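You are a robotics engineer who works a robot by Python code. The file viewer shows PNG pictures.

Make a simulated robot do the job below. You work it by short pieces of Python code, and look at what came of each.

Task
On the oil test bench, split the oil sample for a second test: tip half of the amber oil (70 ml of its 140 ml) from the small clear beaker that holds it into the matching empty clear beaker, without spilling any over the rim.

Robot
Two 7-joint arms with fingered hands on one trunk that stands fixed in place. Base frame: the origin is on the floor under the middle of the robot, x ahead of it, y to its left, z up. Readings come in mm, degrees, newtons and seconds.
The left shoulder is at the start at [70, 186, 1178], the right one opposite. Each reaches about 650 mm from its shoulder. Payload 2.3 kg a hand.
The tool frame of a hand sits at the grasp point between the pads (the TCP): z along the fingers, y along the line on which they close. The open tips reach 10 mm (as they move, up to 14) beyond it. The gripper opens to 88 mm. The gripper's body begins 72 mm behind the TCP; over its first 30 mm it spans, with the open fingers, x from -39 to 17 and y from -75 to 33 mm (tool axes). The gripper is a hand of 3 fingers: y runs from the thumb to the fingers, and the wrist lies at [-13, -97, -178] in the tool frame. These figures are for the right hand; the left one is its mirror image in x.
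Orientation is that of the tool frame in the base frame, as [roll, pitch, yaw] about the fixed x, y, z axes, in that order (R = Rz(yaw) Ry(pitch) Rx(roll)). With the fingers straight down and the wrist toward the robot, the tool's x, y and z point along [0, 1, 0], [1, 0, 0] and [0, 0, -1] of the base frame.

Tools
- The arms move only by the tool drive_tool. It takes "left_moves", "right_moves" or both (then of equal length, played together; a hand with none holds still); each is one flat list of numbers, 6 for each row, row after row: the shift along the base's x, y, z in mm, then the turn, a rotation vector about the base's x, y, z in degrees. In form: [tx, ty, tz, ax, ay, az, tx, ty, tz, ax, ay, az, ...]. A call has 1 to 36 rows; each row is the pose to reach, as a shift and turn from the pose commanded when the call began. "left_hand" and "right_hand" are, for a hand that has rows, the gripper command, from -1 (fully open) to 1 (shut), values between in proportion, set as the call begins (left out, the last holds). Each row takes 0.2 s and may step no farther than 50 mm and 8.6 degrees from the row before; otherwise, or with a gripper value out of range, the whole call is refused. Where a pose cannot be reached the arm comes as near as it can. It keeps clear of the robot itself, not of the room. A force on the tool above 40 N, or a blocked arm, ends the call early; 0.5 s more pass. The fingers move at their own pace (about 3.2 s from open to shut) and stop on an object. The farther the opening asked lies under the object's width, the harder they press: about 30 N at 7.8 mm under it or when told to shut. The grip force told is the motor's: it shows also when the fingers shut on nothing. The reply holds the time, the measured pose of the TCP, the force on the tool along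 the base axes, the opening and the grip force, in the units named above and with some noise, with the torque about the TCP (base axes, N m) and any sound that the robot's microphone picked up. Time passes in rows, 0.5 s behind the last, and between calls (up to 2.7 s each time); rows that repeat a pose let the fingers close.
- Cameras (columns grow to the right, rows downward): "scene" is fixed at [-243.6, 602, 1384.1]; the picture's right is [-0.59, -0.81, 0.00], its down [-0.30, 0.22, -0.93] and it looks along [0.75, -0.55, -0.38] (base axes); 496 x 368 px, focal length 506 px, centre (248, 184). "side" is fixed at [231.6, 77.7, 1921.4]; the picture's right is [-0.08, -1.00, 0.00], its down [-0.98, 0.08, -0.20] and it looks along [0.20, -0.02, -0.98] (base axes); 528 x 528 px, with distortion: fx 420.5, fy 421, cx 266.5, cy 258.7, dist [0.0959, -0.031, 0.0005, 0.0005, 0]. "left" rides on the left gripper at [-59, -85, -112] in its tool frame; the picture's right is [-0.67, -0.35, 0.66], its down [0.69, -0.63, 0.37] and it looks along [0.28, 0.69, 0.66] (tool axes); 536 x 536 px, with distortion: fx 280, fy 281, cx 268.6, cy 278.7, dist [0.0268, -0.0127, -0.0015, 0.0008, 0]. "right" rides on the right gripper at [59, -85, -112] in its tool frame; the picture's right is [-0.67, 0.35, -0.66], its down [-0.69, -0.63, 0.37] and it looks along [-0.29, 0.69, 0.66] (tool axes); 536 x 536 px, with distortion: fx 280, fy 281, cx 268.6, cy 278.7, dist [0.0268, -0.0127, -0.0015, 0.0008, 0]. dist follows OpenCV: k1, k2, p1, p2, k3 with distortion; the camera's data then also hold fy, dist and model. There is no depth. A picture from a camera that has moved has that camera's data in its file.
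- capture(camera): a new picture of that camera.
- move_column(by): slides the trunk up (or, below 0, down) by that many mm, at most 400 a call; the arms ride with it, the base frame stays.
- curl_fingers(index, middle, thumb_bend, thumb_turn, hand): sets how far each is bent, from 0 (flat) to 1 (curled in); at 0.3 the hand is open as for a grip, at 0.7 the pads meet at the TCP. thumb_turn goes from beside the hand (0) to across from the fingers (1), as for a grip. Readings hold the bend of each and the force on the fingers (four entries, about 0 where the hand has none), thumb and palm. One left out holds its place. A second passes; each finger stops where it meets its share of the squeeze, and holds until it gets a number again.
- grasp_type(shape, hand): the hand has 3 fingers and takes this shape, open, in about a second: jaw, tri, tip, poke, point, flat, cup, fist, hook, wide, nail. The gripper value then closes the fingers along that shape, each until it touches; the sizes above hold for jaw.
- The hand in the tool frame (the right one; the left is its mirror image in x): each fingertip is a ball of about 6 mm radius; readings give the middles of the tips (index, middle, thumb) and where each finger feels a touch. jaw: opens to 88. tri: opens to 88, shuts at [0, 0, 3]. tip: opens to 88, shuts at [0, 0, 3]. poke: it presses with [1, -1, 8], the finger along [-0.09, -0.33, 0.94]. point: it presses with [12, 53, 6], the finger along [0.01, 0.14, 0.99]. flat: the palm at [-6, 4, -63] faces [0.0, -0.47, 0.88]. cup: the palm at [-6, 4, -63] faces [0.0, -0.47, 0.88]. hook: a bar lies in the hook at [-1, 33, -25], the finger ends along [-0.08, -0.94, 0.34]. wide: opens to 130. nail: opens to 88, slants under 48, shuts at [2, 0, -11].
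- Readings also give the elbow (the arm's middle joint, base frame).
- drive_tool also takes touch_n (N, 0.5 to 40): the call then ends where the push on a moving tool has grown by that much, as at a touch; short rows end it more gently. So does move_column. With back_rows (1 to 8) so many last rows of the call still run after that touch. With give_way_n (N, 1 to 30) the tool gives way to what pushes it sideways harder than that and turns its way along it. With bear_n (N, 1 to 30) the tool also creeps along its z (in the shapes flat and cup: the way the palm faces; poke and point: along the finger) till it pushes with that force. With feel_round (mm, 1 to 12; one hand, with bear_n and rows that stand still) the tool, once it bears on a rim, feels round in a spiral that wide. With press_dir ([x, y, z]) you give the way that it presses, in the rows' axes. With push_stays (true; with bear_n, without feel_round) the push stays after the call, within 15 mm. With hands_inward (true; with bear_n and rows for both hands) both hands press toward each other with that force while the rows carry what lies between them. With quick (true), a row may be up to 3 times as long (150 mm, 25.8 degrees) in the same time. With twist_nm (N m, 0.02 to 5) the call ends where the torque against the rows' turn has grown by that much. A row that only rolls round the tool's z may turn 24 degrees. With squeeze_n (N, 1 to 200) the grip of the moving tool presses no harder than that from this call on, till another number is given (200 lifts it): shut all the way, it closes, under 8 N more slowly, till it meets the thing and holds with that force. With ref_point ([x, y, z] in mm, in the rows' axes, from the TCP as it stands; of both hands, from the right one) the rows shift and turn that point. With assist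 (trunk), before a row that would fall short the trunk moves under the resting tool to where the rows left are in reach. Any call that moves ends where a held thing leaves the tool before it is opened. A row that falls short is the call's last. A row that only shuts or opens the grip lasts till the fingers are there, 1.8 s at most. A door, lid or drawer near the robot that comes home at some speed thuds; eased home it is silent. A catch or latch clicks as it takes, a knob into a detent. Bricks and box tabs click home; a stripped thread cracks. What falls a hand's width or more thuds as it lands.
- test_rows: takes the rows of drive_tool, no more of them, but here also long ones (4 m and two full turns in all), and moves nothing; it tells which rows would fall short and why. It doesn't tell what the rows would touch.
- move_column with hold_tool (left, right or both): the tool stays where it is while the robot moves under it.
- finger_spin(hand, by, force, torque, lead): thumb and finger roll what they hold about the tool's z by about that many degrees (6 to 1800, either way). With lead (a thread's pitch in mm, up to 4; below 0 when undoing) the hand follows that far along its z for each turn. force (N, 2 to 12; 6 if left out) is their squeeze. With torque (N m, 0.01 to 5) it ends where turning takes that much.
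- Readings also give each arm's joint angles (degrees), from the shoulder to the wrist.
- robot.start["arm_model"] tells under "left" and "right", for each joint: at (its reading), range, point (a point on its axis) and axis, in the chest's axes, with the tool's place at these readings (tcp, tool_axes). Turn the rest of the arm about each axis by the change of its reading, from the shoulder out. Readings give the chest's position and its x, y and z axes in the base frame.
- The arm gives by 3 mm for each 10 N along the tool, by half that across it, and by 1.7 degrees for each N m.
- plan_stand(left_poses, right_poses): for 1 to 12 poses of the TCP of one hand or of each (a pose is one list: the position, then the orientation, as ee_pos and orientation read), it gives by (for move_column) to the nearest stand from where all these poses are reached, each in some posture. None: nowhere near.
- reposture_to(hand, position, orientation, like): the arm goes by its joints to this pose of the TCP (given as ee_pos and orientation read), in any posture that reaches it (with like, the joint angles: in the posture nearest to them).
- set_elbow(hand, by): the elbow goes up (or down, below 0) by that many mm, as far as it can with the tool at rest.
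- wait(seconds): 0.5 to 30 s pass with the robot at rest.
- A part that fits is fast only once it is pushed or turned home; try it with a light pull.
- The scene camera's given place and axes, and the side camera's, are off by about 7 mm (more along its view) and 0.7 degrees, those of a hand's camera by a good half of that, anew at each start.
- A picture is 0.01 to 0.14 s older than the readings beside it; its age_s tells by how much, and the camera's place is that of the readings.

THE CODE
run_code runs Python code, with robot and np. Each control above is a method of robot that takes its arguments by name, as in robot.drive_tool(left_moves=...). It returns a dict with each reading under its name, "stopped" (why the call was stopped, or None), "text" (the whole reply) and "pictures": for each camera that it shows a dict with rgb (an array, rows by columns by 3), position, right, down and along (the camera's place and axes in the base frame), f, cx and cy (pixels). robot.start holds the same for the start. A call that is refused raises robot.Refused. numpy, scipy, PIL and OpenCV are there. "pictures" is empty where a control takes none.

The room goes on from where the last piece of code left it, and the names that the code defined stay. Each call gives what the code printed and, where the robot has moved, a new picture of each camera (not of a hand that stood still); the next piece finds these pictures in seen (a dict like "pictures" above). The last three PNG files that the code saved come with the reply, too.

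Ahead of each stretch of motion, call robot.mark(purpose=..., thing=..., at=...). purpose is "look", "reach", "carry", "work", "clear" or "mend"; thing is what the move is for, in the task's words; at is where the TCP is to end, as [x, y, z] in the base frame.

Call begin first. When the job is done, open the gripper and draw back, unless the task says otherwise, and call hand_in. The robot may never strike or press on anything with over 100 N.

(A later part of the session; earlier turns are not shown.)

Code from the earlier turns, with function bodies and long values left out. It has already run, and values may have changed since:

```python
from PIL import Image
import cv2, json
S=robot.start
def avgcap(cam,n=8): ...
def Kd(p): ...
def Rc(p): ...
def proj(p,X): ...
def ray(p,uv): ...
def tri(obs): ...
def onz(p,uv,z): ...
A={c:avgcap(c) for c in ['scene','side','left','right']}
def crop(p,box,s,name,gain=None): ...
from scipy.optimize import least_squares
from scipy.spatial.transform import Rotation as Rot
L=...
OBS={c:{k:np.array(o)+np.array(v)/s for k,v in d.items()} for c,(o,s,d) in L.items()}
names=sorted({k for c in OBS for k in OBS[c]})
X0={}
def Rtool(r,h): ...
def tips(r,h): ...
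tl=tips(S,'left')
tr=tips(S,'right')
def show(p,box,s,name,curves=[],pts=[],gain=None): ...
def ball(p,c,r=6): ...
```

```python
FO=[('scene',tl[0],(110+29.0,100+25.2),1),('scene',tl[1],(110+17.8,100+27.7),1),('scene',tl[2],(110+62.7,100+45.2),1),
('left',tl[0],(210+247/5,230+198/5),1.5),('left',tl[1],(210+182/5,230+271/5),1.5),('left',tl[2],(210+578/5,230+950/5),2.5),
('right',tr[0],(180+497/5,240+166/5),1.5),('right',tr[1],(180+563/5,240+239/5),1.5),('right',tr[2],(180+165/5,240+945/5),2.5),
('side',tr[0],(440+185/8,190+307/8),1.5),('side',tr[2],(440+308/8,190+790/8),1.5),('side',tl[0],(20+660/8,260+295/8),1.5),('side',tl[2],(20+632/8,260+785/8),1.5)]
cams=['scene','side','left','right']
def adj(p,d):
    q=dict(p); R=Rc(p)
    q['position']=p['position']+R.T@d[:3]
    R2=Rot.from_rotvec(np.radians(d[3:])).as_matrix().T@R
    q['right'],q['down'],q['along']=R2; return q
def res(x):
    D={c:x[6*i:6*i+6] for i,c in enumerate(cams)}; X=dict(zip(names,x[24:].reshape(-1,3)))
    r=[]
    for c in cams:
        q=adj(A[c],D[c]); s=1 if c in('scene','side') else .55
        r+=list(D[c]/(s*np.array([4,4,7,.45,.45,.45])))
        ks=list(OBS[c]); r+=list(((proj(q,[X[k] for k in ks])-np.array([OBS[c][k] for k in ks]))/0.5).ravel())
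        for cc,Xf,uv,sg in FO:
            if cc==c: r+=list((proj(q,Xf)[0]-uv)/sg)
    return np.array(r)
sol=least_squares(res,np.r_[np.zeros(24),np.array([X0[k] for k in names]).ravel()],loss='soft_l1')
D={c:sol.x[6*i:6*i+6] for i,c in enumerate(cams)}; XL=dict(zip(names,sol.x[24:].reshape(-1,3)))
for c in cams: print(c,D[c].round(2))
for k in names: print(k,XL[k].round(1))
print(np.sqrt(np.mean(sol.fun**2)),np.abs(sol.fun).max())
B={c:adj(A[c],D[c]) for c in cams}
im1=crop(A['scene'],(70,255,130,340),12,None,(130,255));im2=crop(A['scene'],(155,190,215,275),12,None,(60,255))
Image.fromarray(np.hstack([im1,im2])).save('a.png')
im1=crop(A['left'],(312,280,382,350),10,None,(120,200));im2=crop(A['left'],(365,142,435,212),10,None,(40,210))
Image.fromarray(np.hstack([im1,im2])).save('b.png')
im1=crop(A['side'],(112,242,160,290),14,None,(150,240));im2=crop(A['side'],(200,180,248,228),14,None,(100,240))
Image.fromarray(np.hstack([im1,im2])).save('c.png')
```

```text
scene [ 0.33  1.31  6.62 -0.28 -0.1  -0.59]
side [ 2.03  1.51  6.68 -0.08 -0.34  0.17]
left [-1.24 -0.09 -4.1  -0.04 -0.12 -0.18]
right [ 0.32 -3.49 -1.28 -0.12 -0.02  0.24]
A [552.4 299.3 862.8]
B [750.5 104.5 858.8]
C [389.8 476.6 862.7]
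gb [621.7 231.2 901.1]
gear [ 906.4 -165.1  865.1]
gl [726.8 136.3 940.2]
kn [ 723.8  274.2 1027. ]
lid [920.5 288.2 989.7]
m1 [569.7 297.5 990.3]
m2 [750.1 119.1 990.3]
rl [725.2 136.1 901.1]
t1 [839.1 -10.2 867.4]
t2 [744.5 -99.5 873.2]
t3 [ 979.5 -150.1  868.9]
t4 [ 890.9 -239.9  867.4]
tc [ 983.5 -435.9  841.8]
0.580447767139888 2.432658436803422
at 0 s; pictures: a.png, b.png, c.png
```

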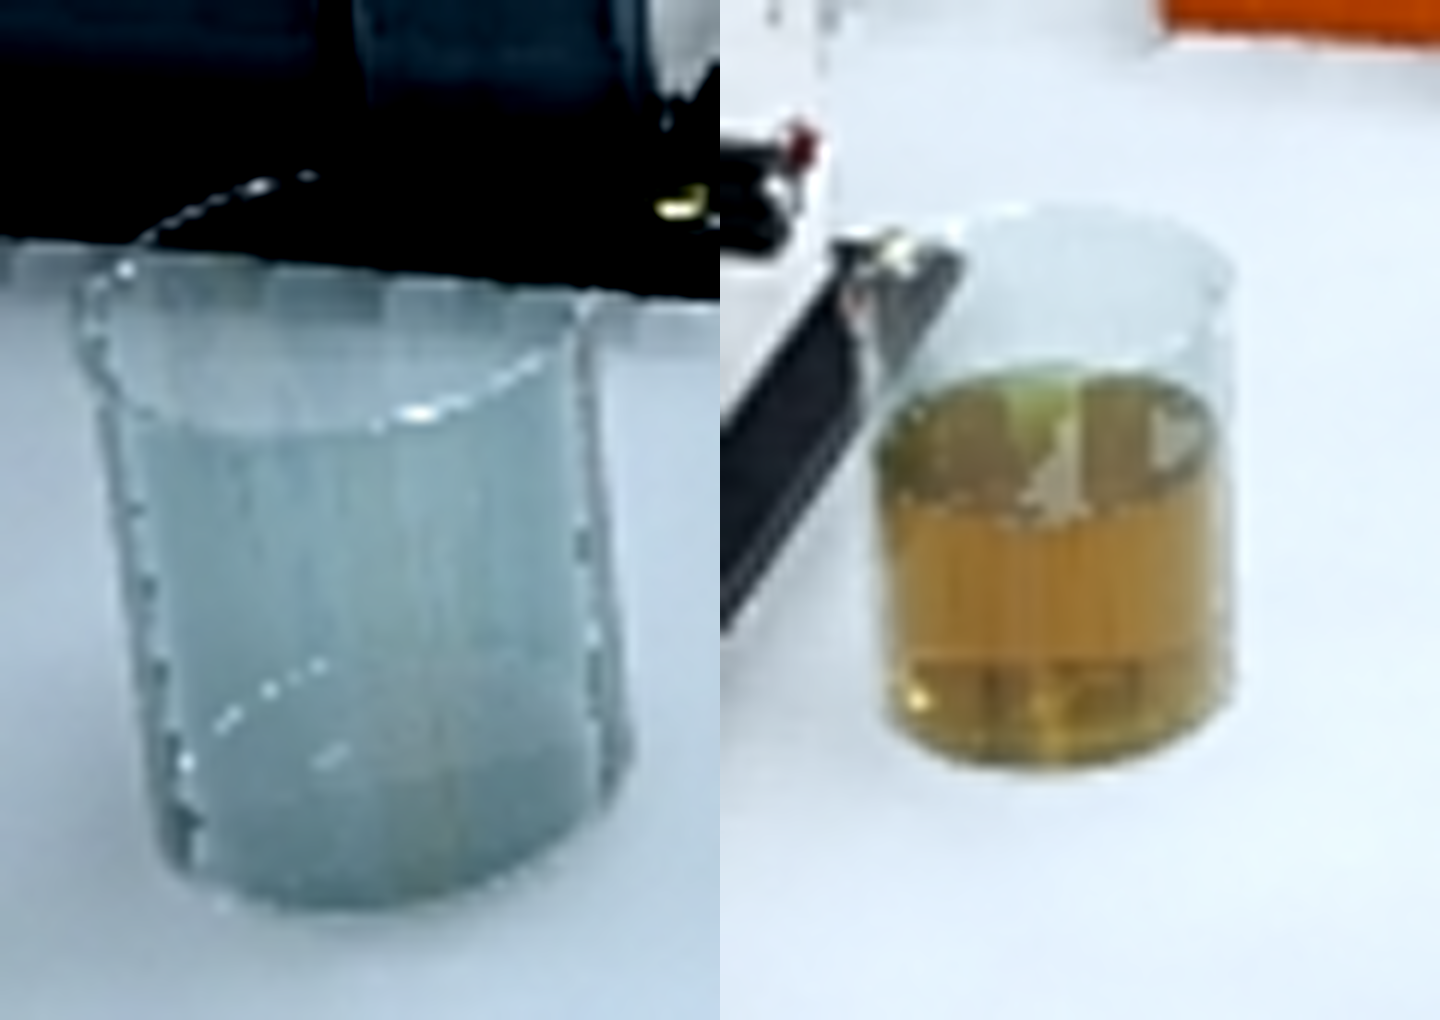

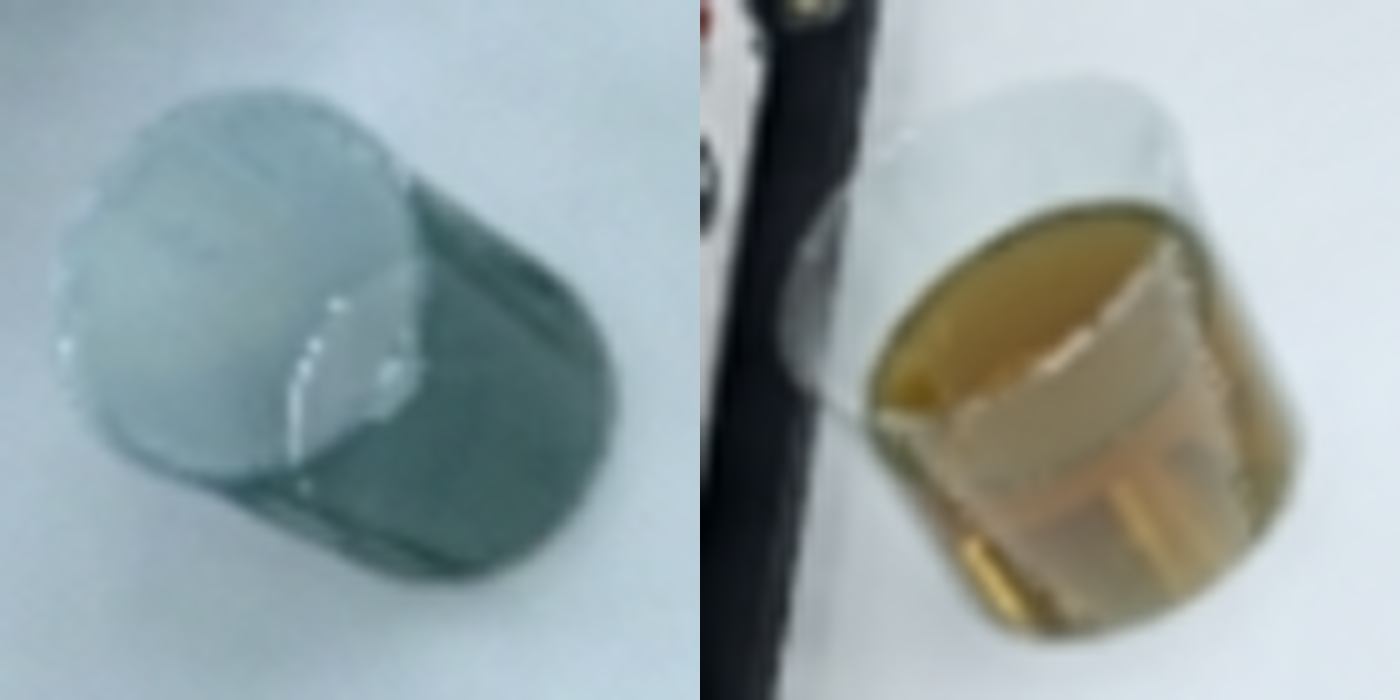

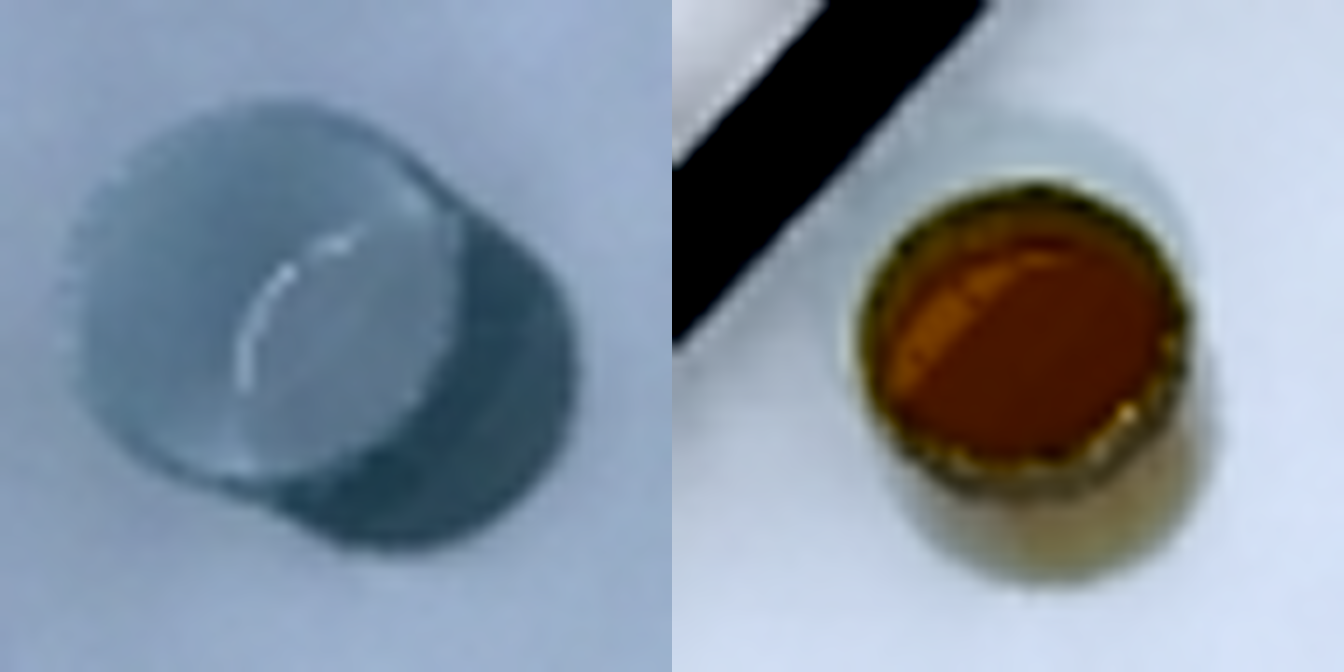

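```python
EP=[]
def add(c,o,s,off,key,pts):
    for u,v in pts: EP.append((c,key,np.array(o)+np.array([u-off,v])/s))
add('scene',(70,255),12,0,'Er',[(75,320),(120,255),(260,178),(310,168),(420,418),(250,440),(520,372),(150,418),(595,290)])
add('scene',(70,255),12,0,'Eb',[(165,860),(250,903),(340,912),(450,897),(550,850),(615,800),(635,750)])
add('left',(312,280),10,0,'Er',[(255,87),(150,125),(75,220),(55,310),(80,400),(140,462),(215,484),(300,465),(426,270),(400,175),(340,110)])
add('left',(312,280),10,0,'Eb',[(450,583),(520,560),(585,490),(617,400),(595,325),(400,577)])
add('side',(112,242),14,0,'Er',[(280,98),(170,130),(85,220),(65,320),(100,425),(170,480),(250,492),(385,435),(455,333),(466,250),(380,130)])
add('side',(112,242),14,0,'Eb',[(400,555),(500,515),(565,435),(580,370),(560,280),(320,540)])
add('scene',(155,190),12,720,'Or',[(1060,203),(1180,228),(1238,275),(950,222),(845,290),(1170,358)])
add('scene',(155,190),12,720,'Ob',[(885,725),(950,762),(1040,773),(1140,758),(1215,722),(1240,690)])
add('scene',(155,190),12,720,'Ol',[(875,450),(930,390),(1040,365),(1150,375),(1215,425),(1170,490),(1050,520),(930,505)])
add('left',(365,142),10,700,'Or',[(1090,75),(1160,105),(1185,160),(980,95),(900,135),(820,220),(778,310),(800,385),(900,425),(1060,362),(1143,288)])
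add('left',(365,142),10,700,'Ob',[(1050,640),(1150,618),(1240,560),(1295,485),(1303,440),(1000,630)])
add('left',(365,142),10,700,'Ol',[(868,400),(920,310),(1000,240),(1110,200),(1180,215)])
add('side',(200,180),14,672,'Or',[(1010,105),(1120,135),(1185,220),(900,150),(838,270),(1130,417),(1040,467)])
add('side',(200,180),14,672,'Ob',[(1060,590),(1160,555),(1215,470),(1222,420),(960,555),(900,490)])
add('side',(200,180),14,672,'Ol',[(1030,180),(1140,225),(1192,330),(920,220),(857,340),(900,455),(1020,500)])
def circ(c,r,n=120,R=np.eye(3)):
    t=np.linspace(0,2*np.pi,n,endpoint=False);return np.array(c)+(np.c_[np.cos(t),np.sin(t),0*t]*r)@R.T
def sd(poly,q):
    a=poly;b=np.roll(poly,-1,0);d=b-a
    t=np.clip(((q-a)*d).sum(1)/(d*d).sum(1),0,1);e=q-(a+t[:,None]*d);n=np.linalg.norm(e,axis=1);i=n.argmin()
    return n[i]*np.sign(d[i,0]*e[i,1]-d[i,1]*e[i,0])
def circs(y):
    ex,ey,ox,oy,z0,H,rb,rr,rl,hl=y
    return dict(Er=circ([ex,ey,z0+H],rr),Eb=circ([ex,ey,z0],rb),Or=circ([ox,oy,z0+H],rr),Ob=circ([ox,oy,z0],rb),Ol=circ([ox,oy,z0+hl],rl))
def res2(x):
    r=list(res(x[:-10])); C=circs(x[-10:]); cache={}
    Q={c:adj(A[c],x[6*i:6*i+6]) for i,c in enumerate(cams)}
    for c,k,uv in EP:
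        if (c,k) not in cache: cache[c,k]=proj(Q[c],C[k])
        r.append(sd(cache[c,k],uv)/0.5)
    X=dict(zip(names,x[24:-10].reshape(-1,3)))
    r+=[(X['A'][2]-X['B'][2])/1.,(X['m1'][2]-X['m2'][2])/1.]+[(X['t1'][2]-X[k][2])/2 for k in('t2','t3','t4')]
    return np.array(r)
e0=onz(B['side'],(140.5,269),852);o0=onz(B['side'],(227,210),852)
sol2=least_squares(res2,np.r_[sol.x,e0[:2],o0[:2],852,80,32,33,30,50],loss='soft_l1')
y=sol2.x[-10:];print(y.round(1))
cov=np.linalg.inv(sol2.jac.T@sol2.jac);print(np.sqrt(np.diag(cov))[-10:].round(1))
D={c:sol2.x[6*i:6*i+6] for i,c in enumerate(cams)}; XL=dict(zip(names,sol2.x[24:-10].reshape(-1,3)))
B={c:adj(A[c],D[c]) for c in cams}
for c in cams: print(c,D[c].round(2))
print({k:v.round(0) for k,v in XL.items()})
cv=[(v[::3],(255,0,0)) for v in circs(y).values()]
show(B['scene'],(60,190,220,340),6,'a.png',cv);show(B['left'],(300,130,450,350),5,'b.png',cv);_=show(B['side'],(100,170,260,300),6,'c.png',cv)
```

```text
[451.7 384.3 588.7 156.3 855.4  75.4  32.1  33.6  29.7  46.3]
[1.6 1.1 1.9 1.  2.4 0.9 0.4 0.2 0.4 0.9]
scene [ 0.34  3.6   2.17 -0.07 -0.01 -0.76]
side [ 1.22  2.42  9.07  0.01 -0.27  0.27]
left [-1.6  -0.55 -6.67 -0.06 -0.02 -0.27]
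right [ 0.09 -3.26 -0.9  -0.06  0.09  0.24]
{'A': array([554., 298., 861.]), 'B': array([750., 103., 861.]), 'C': array([389., 476., 861.]), 'gb': array([622., 230., 901.]), 'gear': array([ 904., -166.,  868.]), 'gl': array([726., 135., 941.]), 'kn': array([ 724.,  273., 1027.]), 'lid': array([920., 287., 990.]), 'm1': array([570., 297., 991.]), 'm2': array([750., 118., 991.]), 'rl': array([725., 135., 902.]), 't1': array([836., -11., 871.]), 't2': array([ 743., -101.,  875.]), 't3': array([ 978., -151.,  871.]), 't4': array([ 888., -240.,  871.]), 'tc': array([ 977., -434.,  849.])}
at 0 s; pictures: a.png, b.png, c.png
```

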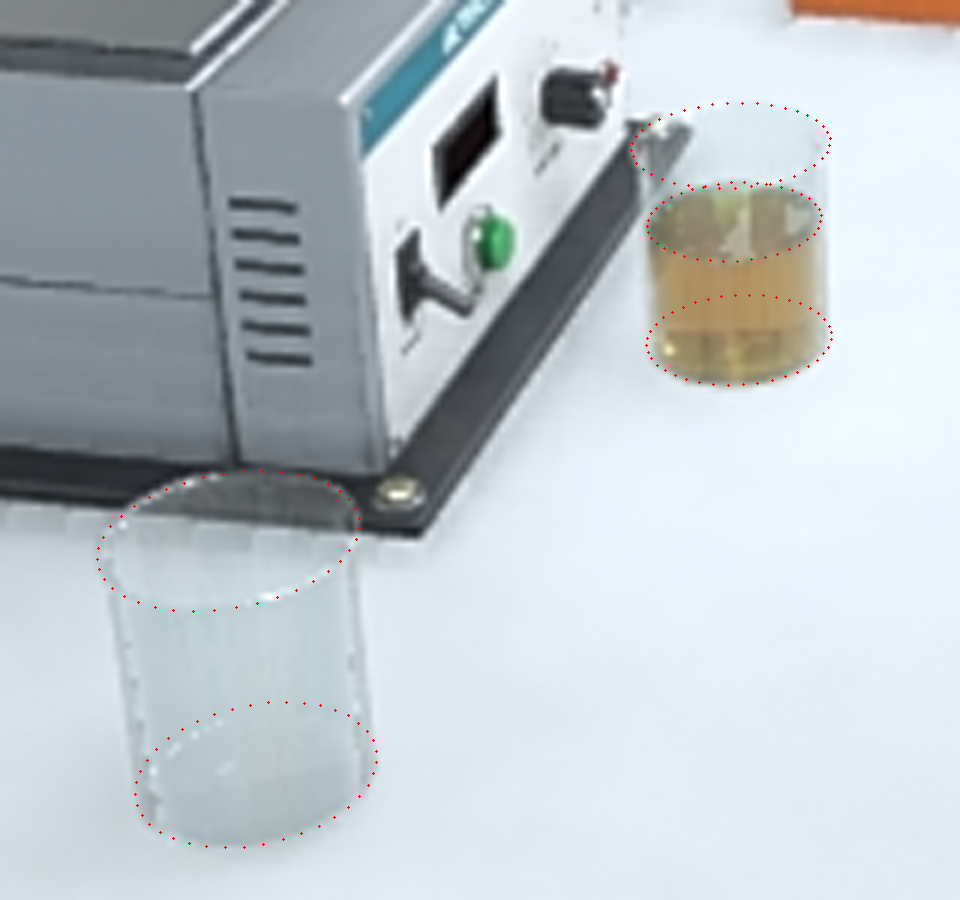

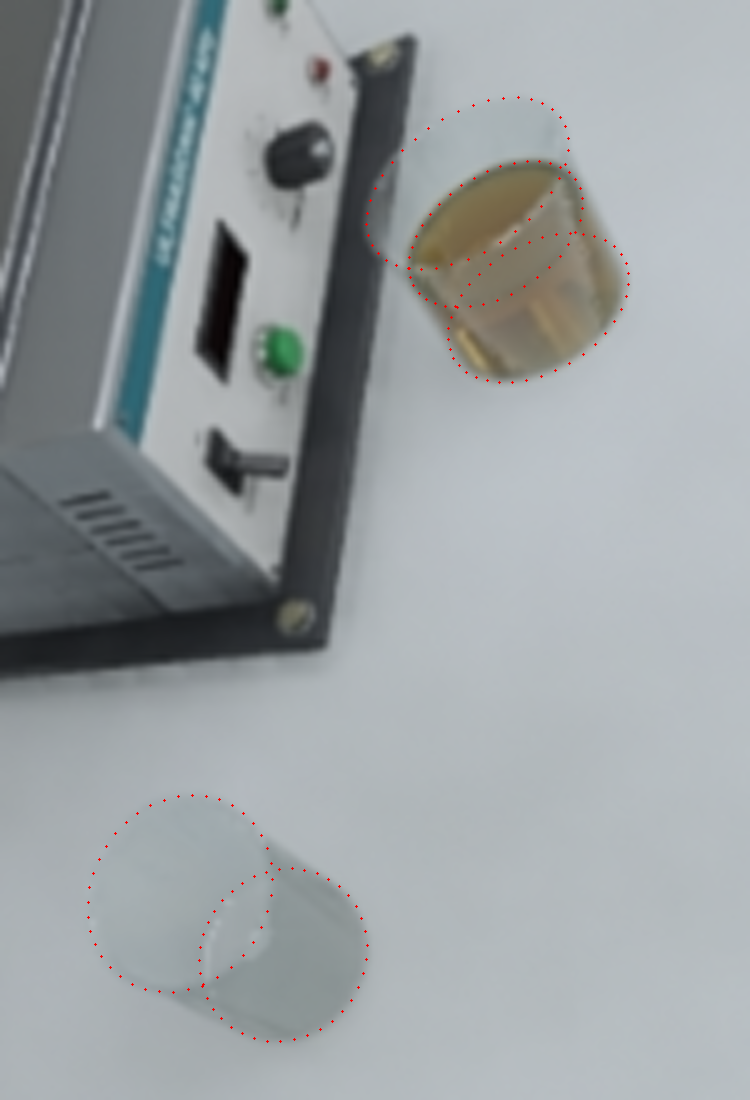

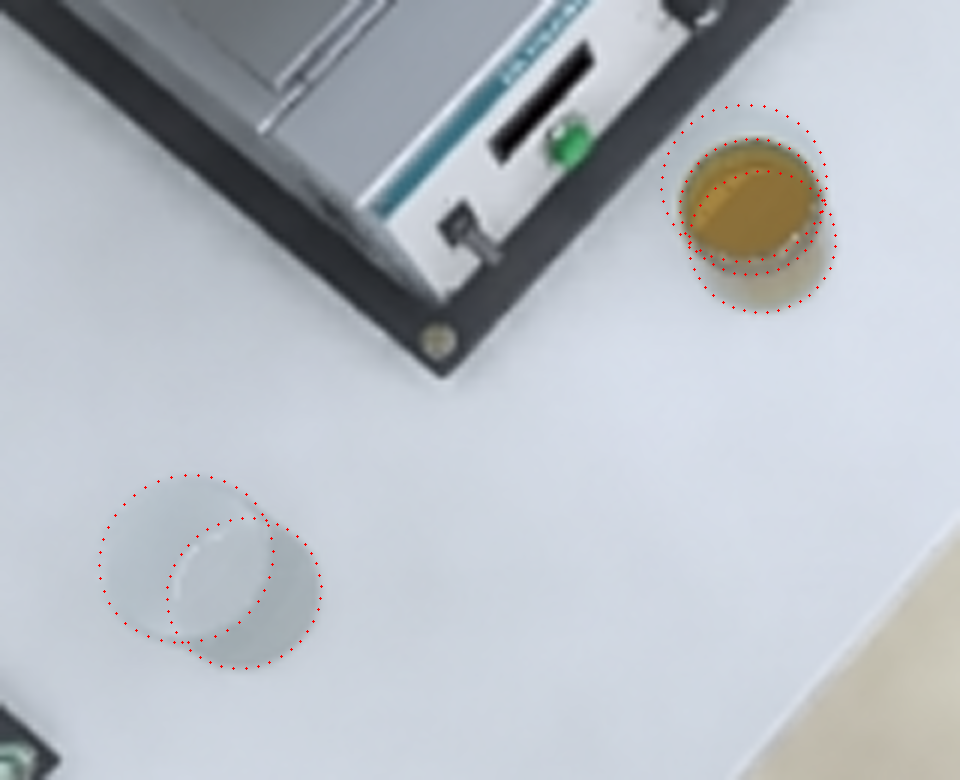

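```python
E=np.array([451.7,384.3]);O=np.array([588.7,156.3]);ZT=850.;ZR=931.
def px(o,s,v): return np.array(o)+np.array(v)/s
print('toggle tip',tri([(B['scene'],px((0,100),4,(555,565))),(B['left'],px((230,0),3,(383,669))),(B['side'],px((60,0),4,(490,853)))]))
print('dial tip',tri([(B['scene'],px((0,100),4,(638,427))),(B['left'],px((230,0),3,(402,481))),(B['side'],px((60,0),4,(630,688)))]))
print('jar top',tri([(B['left'],(402,497)),(B['side'],px((20,260),8,(655,875)))]))
print('visc corner',tri([(B['left'],px((210,230),5,(512,732))),(B['scene'],px((0,100),4,(104,1037))),(B['side'],px((20,260),8,(542,205)))]))
print('visc top',onz(B['side'],px((20,260),8,(220,25)),950),onz(B['side'],px((20,260),8,(220,25)),1000))
print('blue,red',onz(B['side'],(50,430),950),onz(B['side'],(24,457),950))
M=S['arm_model']['left']
def fk(q,chest):
    R=np.eye(3);t=np.zeros(3);pts=[]
    for i in range(7):
        p=np.array(M['point'][i]);a=np.array(M['axis'][i]);a=a/np.linalg.norm(a)
        pts.append(R@p+t)
        Ri=Rot.from_rotvec(a*np.radians(q[i]-M['at'][i])).as_matrix()
        t=R@(p-Ri@p)+t;R=R@Ri
    return R@np.array(M['tcp'])+t+chest,R@np.array(M['tool_axes']).T,np.array(pts)+chest
rng=np.array(M['range'])
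def ik(p,R,chest,q0,w=0.02):
    def f(q):
        pp,RR,_=fk(q,chest)
        return np.r_[pp-p,200*Rot.from_matrix(RR@R.T).as_rotvec(),w*(q-q0)]
    s=least_squares(f,np.clip(q0,rng[:,0]+1,rng[:,1]-1),bounds=(rng[:,0],rng[:,1]));return s.x,np.linalg.norm(s.fun[:6])
def Rg(h,pitch):
    h,pitch=np.radians([h,pitch]);z=np.array([np.cos(h)*np.cos(pitch),np.sin(h)*np.cos(pitch),-np.sin(pitch)]);y=np.array([-np.sin(h),np.cos(h),0]);return np.c_[np.cross(y,z),y,z]
def eul(R): return Rot.from_matrix(R).as_euler('xyz',degrees=True)
chest0=np.array(S['chest position'])
rs=np.random.RandomState(0)
for dz in (0,-100):
  for h in (-20,0):
    print('dz',dz,'h',h)
    for q0 in [np.array(M['at']),np.array([40,20,0,60,0,0,0.]),np.array([40,30,-30,60,-90,30,90.])]:
        q,e=ik(np.r_[O,892],Rg(h,22),chest0+[0,0,dz],q0);print('  ',q.round(0),round(e,1),fk(q,chest0+[0,0,dz])[2][[3,5]].round(0).tolist())
p0=np.array(S['left_ee_pos']);R0=Rtool(S,'left')
def row(p,R,p0,R0): return list(np.array(p)-p0)+list(Rot.from_matrix(R@R0.T).as_rotvec(degrees=True))
for h in (-20,0):
    R=Rg(h,22);g=np.r_[O,892]
    print(robot.test_rows(left_moves=row(g-90*R[:,2],R,p0,R0)+row(g,R,p0,R0))['text'])
```

```text
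toggle tip (array([571.33583741, 261.48937757, 908.60226719]), [0.5, 0.9, 1.3])
dial tip (array([667.7773898 , 167.59594041, 920.09219027]), [0.2, 0.6, 0.8])
jar top (array([215.42522874, 464.70885585, 892.61158827]), [0.7, 0.7])
visc corner (array([419.89923256, 512.61209623, 859.14319018]), [0.8, 0.1, 0.8])
visc top [463.3538311  565.07600925 950.        ] [ 451.27639609  539.68423654 1000.        ]
blue,red [104.77518314 547.99982084 950.        ] [ 58.74470477 597.49343941 950.        ]
dz 0 h -20
   [ 84. -10.   1.  60.  36.  53.  60.] 0.1 [[292.0, 147.0, 1130.0], [396.0, 123.0, 947.0]]
   [77. 10. 39. 60. 11. 62. 36.] 0.0 [[288.0, 209.0, 1108.0], [396.0, 123.0, 947.0]]
   [80.  4. 27. 60. 19. 60. 44.] 0.0 [[292.0, 193.0, 1119.0], [396.0, 123.0, 947.0]]
dz 0 h 0
   [69. -9. 35. 30. 40. 66. 26.] 0.1 [[272.0, 138.0, 1079.0], [419.0, 60.0, 947.0]]
   [68. -8. 39. 30. 37. 67. 25.] 0.0 [[272.0, 140.0, 1077.0], [419.0, 59.0, 947.0]]
   [64. -5. 57. 30. 20. 69. 20.] 0.0 [[269.0, 147.0, 1069.0], [419.0, 59.0, 947.0]]
dz -100 h -20
   [108. -23. -12.  85.  42.  43.  76.] 0.1 [[279.0, 101.0, 1123.0], [396.0, 123.0, 947.0]]
   [97. 19. 43. 85. 18. 69. 27.] 0.0 [[292.0, 244.0, 1087.0], [396.0, 123.0, 947.0]]
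   [107.   1.  16.  85.  31.  59.  49.] 0.0 [[295.0, 182.0, 1124.0], [396.0, 123.0, 947.0]]
dz -100 h 0
   [99. -6. 27. 66. 55. 72. 33.] 0.1 [[297.0, 153.0, 1093.0], [419.0, 60.0, 947.0]]
   [93.  3. 43. 66. 41. 80. 25.] 0.0 [[300.0, 181.0, 1074.0], [419.0, 59.0, 947.0]]
   [89.  6. 52. 66. 33. 84. 21.] 0.0 [[299.0, 193.0, 1061.0], [419.0, 59.0, 947.0]]
every row is in reach
left fingertips at the last pose, as now bent (base frame): [[607.0, 201.0, 895.0], [604.0, 204.0, 882.0], [571.0, 109.0, 891.0]]
left hand would fall short: row 1, 2 (row 1: joint 4 at its end (1 is at the shoulder); short by 255.0 mm and 68.0 degrees; another posture of the arm reaches the last pose; with assist the robot looks for a place from which the rows are in reach)
left fingertips at the last pose, as now bent (base frame): [[591.0, 206.0, 895.0], [587.0, 207.0, 882.0], [588.0, 107.0, 891.0]]
at 0 s; pictures: scene, side
```

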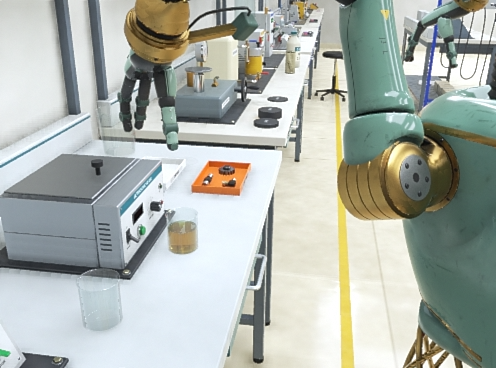

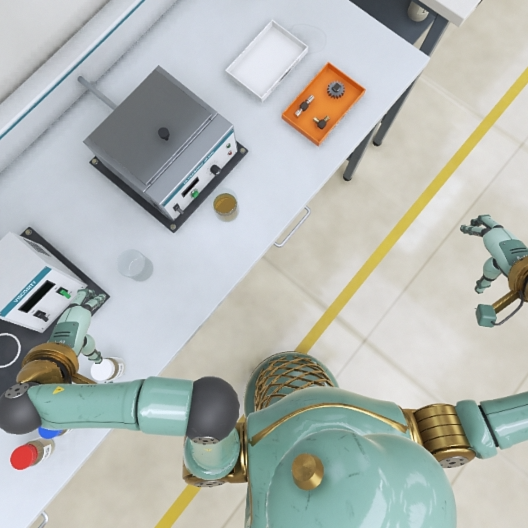

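```python
def vol(th,r=29.8,Hi=79.):
    x=np.linspace(-r,r,801);h=np.clip(Hi-(r-x)*np.tan(np.radians(th)),0,None);return np.trapezoid(2*np.sqrt(r*r-x*x)*h,x)/1000
print([(t,round(vol(t),1)) for t in range(40,70,2)])
PITCH=22;GH=42
def pourpose(hp,psi,th,inset=9,lift=None):
    ph=np.radians(hp-psi);d=np.array([np.cos(ph),np.sin(ph),0]);a=np.cross([0,0,1],d)
    T=Rot.from_rotvec(a*np.radians(th)).as_matrix()
    if lift is None: lift=(33.6-inset)*np.tan(np.radians(90-th))+7
    lip=np.r_[E,ZR+lift]-inset*d
    return lip-T@(32*d+[0,0,81-GH]),T@Rg(hp,PITCH),T
def handpts():
    segs=[([-5,38,3],[-12,45,-25],8),([-12,45,-25],[-15,30,-65],10),([9,38,3],[10,48,-25],8),([10,48,-25],[10,35,-65],10),([0,-38,2],[-3,-44,-25],8),([-3,-44,-25],[-10,-40,-60],11),([-10,-40,-60],[-10,-40,-95],20),([5,15,-85],[10,-50,-120],28),([13,-60,-130],[13,-97,-178],42),([-59,-85,-112],[-66,-100,-126],18)]
    return [(np.array(a)+(np.array(b)-np.array(a))*t,r) for a,b,r in segs for t in np.linspace(0,1,6)]
HP=handpts()
camL=(R0.T@(B['left']['position']-p0),Rc(B['left'])@R0)
def leftcam(p,R):
    q=dict(A['left']);q['position']=p+R@camL[0];q['right'],q['down'],q['along']=camL[1]@R.T;return q
ims=[];ims2=[]
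for hp,psi in [(10,53),(25,53),(25,30),(10,0),(-10,-45),(-10,-90)]:
    q=np.array([80,4,27,60,19,60,44.]);print('hp,psi',hp,psi)
    for th in (40,52,64):
        p,R,T=pourpose(hp,psi,th);q,e=ik(p,R,chest0,q);J=fk(q,chest0)[2]
        rim=circ(np.r_[E,ZR],33.6);side=np.vstack([circ(np.r_[E,z],33) for z in range(850,935,10)])
        cl=min(np.linalg.norm(side-(p+R@c),axis=1).min()-r for c,r in HP)
        print('  ',th,p.round(0),q.round(0),round(e,1),'elb',J[3].round(0),'wr',J[5].round(0),'clr',round(cl,1),proj(leftcam(p,R),[np.r_[E,850],np.r_[E,931]]).round(0).tolist())
    cv=[(ball(B['scene'],p+R@c,r),(255,0,0)) for c,r in HP[::2]]+[(circ(p+T@[0,0,z],32,60,T),(0,0,255)) for z in(-GH,81-GH)]+[(ball(B['scene'],J[3]+(J[5]-J[3])*t,40),(255,0,255)) for t in np.linspace(0,1,5)]
    ims.append(show(B['scene'],(20,150,280,368),2,None,cv))
Image.fromarray(np.vstack([np.hstack(ims[:3]),np.hstack(ims[3:])])).save('a.png')
```

```text
[(40, np.float64(150.6)), (42, np.float64(145.5)), (44, np.float64(140.1)), (46, np.float64(134.3)), (48, np.float64(128.1)), (50, np.float64(121.3)), (52, np.float64(114.0)), (54, np.float64(106.0)), (56, np.float64(97.7)), (58, np.float64(89.5)), (60, np.float64(81.3)), (62, np.float64(73.4)), (64, np.float64(65.8)), (66, np.float64(58.4)), (68, np.float64(51.3))]
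hp,psi 10 53
   40 [409. 424. 958.] [109.  18.  -9. 112.  39.  79.  40.] 0.0 elb [ 282.  259. 1228.] wr [ 289.  271. 1016.] clr 2.8 [[420.0, 518.0], [402.0, 386.0]]
   52 [408. 425. 958.] [107.  14.  -9. 110.  45.  79.  29.] 0.0 elb [ 288.  243. 1223.] wr [ 297.  264. 1012.] clr 5.3 [[469.0, 513.0], [412.0, 363.0]]
   64 [409. 424. 962.] [106.   9. -10. 107.  51.  80.  17.] 0.0 elb [ 293.  227. 1218.] wr [ 305.  256. 1008.] clr 9.1 [[517.0, 500.0], [414.0, 343.0]]
hp,psi 25 53
   40 [400. 412. 958.] [108.  20.   5. 105.  58.  86.  28.] 0.0 elb [ 282.  263. 1222.] wr [ 323.  233. 1016.] clr 2.8 [[420.0, 518.0], [402.0, 386.0]]
   52 [399. 412. 958.] [106.  17.   5. 102.  63.  87.  15.] 0.0 elb [ 287.  251. 1218.] wr [ 333.  228. 1012.] clr 5.3 [[469.0, 513.0], [412.0, 363.0]]
   64 [400. 412. 962.] [105.  14.   4.  98.  66.  89.   3.] 0.0 elb [ 291.  239. 1213.] wr [ 343.  222. 1008.] clr 9.1 [[517.0, 500.0], [414.0, 343.0]]
hp,psi 25 30
   40 [393. 389. 958.] [118.  25.  11. 109.  67.  79.  17.] 0.0 elb [ 265.  280. 1255.] wr [ 339.  225. 1063.] clr 17.2 [[409.0, 440.0], [398.0, 352.0]]
   52 [392. 389. 958.] [117.  24.  12. 102.  75.  80.  -0.] 0.0 elb [ 268.  274. 1254.] wr [ 360.  223. 1070.] clr 18.8 [[446.0, 425.0], [406.0, 333.0]]
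   64 [394. 389. 962.] [115.  22.  14.  94.  82.  83. -18.] 0.0 elb [ 273.  267. 1249.] wr [ 385.  221. 1074.] clr 21.1 [[480.0, 407.0], [408.0, 317.0]]
hp,psi 10 0
   40 [394. 374. 958.] [133.  21.  -6. 118.  63.  45.  19.] 0.0 elb [ 241.  269. 1307.] wr [ 318.  262. 1109.] clr 34.4 [[373.0, 366.0], [373.0, 311.0]]
   52 [393. 374. 958.] [134.  24.  -2. 108.  85.  48. -12.] 0.0 elb [ 237.  280. 1305.] wr [ 350.  268. 1126.] clr 34.5 [[397.0, 346.0], [381.0, 296.0]]
   64 [395. 374. 962.] [130.  28.   5.  95. 101.  59. -38.] 0.0 elb [ 241.  290. 1292.] wr [ 387.  274. 1138.] clr 35.3 [[419.0, 326.0], [384.0, 284.0]]
hp,psi -10 -45
   40 [404. 351. 958.] [144.  35. -19. 119.  17.  18.  49.] 0.0 elb [ 195.  323. 1314.] wr [ 285.  330. 1121.] clr 5.7 [[300.0, 298.0], [318.0, 266.0]]
   52 [403. 350. 958.] [141.  26. -23. 108.  20.  -6.  54.] 0.0 elb [ 214.  296. 1320.] wr [ 314.  351. 1141.] clr 5.6 [[314.0, 275.0], [326.0, 253.0]]
   64 [404. 351. 962.] [135.  23. -26.  93.  18. -30.  60.] 0.0 elb [ 231.  284. 1309.] wr [ 347.  374. 1155.] clr 8.1 [[326.0, 254.0], [331.0, 244.0]]
hp,psi -10 -90
   40 [442. 327. 958.] [133.  68.   3. 119.  -3.  39.  57.] 0.0 elb [ 150.  398. 1220.] wr [ 268.  318. 1062.] clr -6.7 [[214.0, 269.0], [256.0, 243.0]]
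   52 [441. 326. 958.] [139.  72.  -1. 115.  -0.  25.  59.] 0.0 elb [ 134.  403. 1217.] wr [ 271.  339. 1068.] clr -7.0 [[220.0, 241.0], [265.0, 230.0]]
   64 [442. 327. 962.] [145.  74.  -5. 110.   3.  10.  62.] 0.0 elb [ 124.  406. 1215.] wr [ 276.  363. 1073.] clr -6.2 [[227.0, 216.0], [273.0, 222.0]]
at 0 s; pictures: a.png
```

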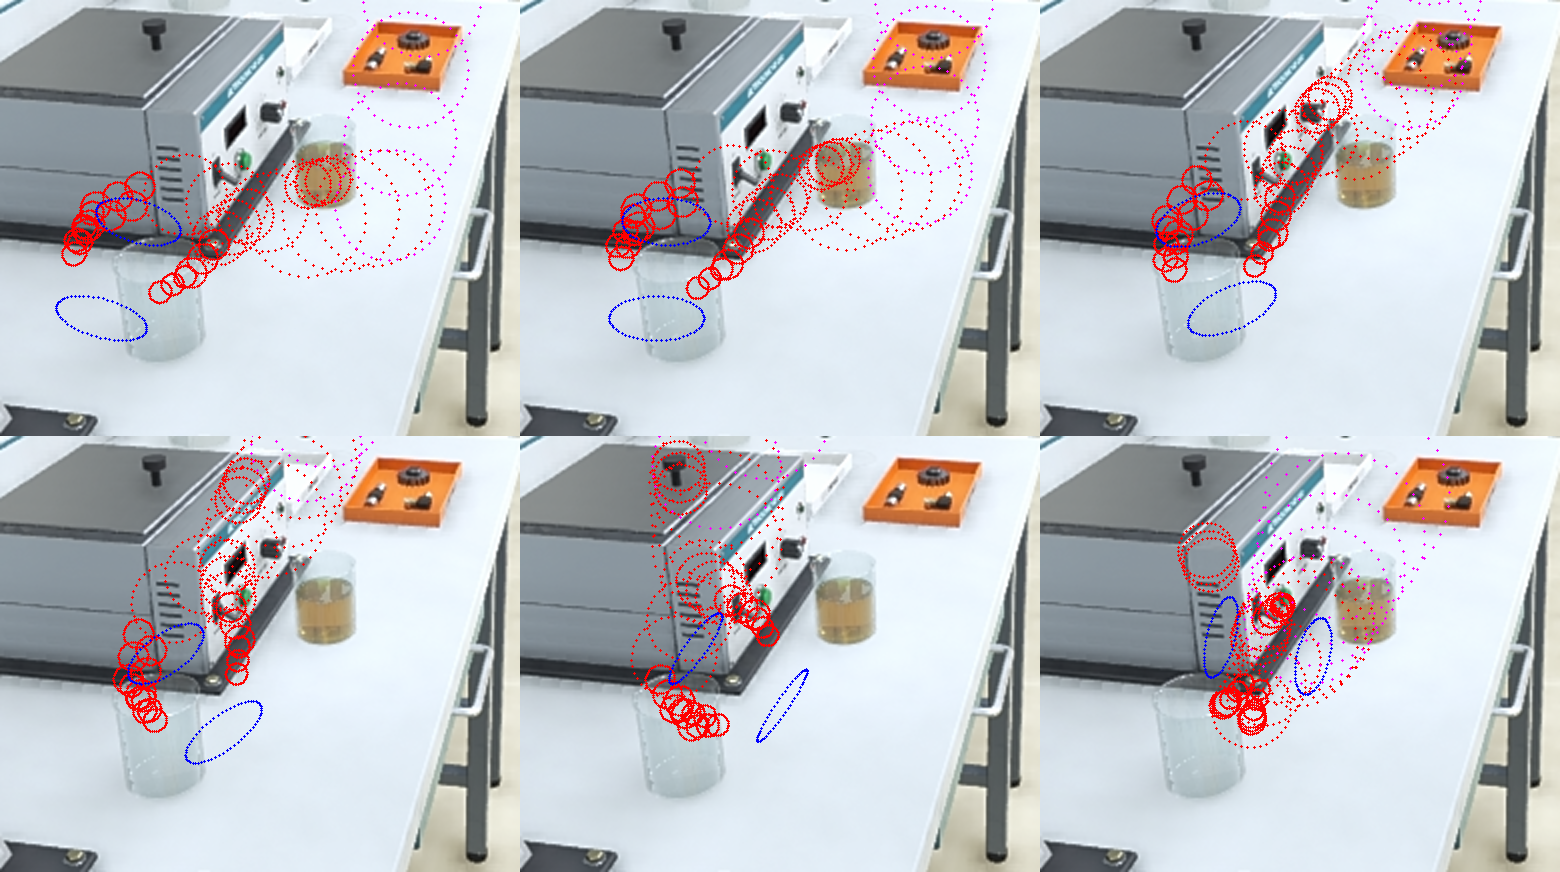

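```python
from scipy.spatial.transform import Slerp
cmd=[p0.copy(),R0.copy()]
def ease(n): return (1-np.cos(np.pi*np.arange(1,n+1)/n))/2
def line(pa,Ra,pb,Rb,n):
    sl=Slerp([0,1],Rot.from_matrix([Ra,Rb]));return [(pa+(pb-pa)*s,sl(min(s,1)).as_matrix()) for s in ease(n)]
def rows(poses): return [float(v) for p,R in poses for v in row(p,R,*cmd)]
def rep(r):
    print('stopped',r['stopped'],'t',r.get('t'))
    for k in r:
        if k.startswith('left') or k in('chest position',) or 'sound' in k: print(' ',k,r[k])
def go(poses,**kw):
    global last
    r=robot.drive_tool(left_moves=rows(poses),**kw);last=r
    if r['stopped']: cmd[:]=[np.array(r['left_ee_pos']),Rtool(r,'left')]
    else: cmd[:]=[poses[-1][0].copy(),poses[-1][1].copy()]
    rep(r);return r
HG=-20;RG=Rg(HG,PITCH);G=np.r_[O,ZT+GH];PRE=G-85*RG[:,2]
path=line(*cmd,PRE,RG,22)
t=robot.test_rows(left_moves=rows(path+line(PRE,RG,G,RG,6)))['text'];print(t)
if t.startswith('every row'):
    robot.mark(purpose='reach',thing='small clear beaker with the amber oil',at=G.tolist())
    r=go(path,left_hand=-1);print(PRE,eul(RG))
```

```text
every row is in reach
left fingertips at the last pose, as now bent (base frame): [[607.0, 201.0, 895.0], [604.0, 204.0, 882.0], [571.0, 109.0, 891.0]]
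stopped None t 5.5
  left_ee_pos [513.3, 184.3, 923.1]
  left_orientation [179.5, 67.8, 159.6]
  left_wrist_force [0.3, 0.2, -0.1]
  left_ft_torque [0.0, 0.02, 0.0]
  left_grip_width 87.7
  left_gripper_force 0.0
  left_shape jaw
  left_bend [0.3, 0.3, 0.3, 0.97]
  left_finger forces [0.0, 0.0, 0.1, 0.0, 0.1, 0.0]
  left_fingertips [[-5.1, 48.1, 1.6], [9.0, 50.9, 2.5], [-0.2, -50.0, 0.4]]
  left_joint angles [98.9, -8.3, 0.7, 99.9, 27.2, 73.5, 77.4]
  left_elbow [297.9, 149.3, 1191.2]
  left joints allow a turn about the tool's z of [230.0, -360.0]
  chest position [5.4, -0.8, 1178.9]
[514.64223477 183.25482216 923.84156044] [180.  68. 160.]
at 6 s; pictures: scene, left, side
```

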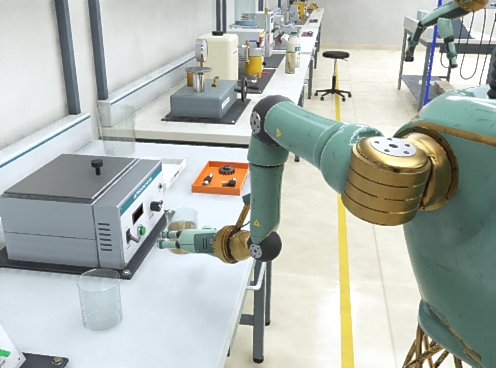

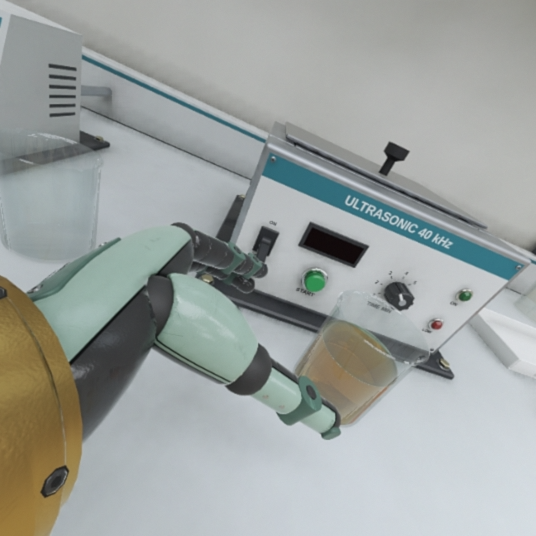

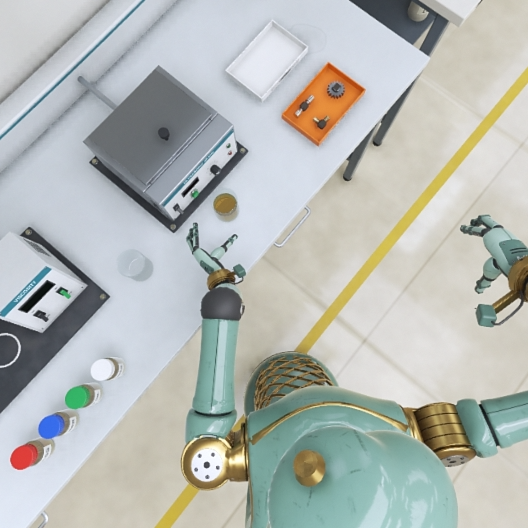

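```python
A2={c:avgcap(c) for c in ['scene','side','left']};r2=last
q=adj(A2['left'],D['left'])
cv=[(circ(np.r_[c,z],r,60),(255,0,0)) for c in (E,O) for z,r in((ZT,32),(ZR,33.6))]+[(circ(np.r_[O,901.7],29.7,60),(0,0,255))]
pts=[(v,(255,0,255)) for v in XL.values()]
show(q,(270,250,480,450),6,'a.png',cv,pts)
show(q,(0,110,140,280),6,'b.png',cv,pts)
_=show(q,(240,110,536,400),4,'c.png',[],pts)
```

```text
at 6 s; pictures: a.png, b.png, c.png
```

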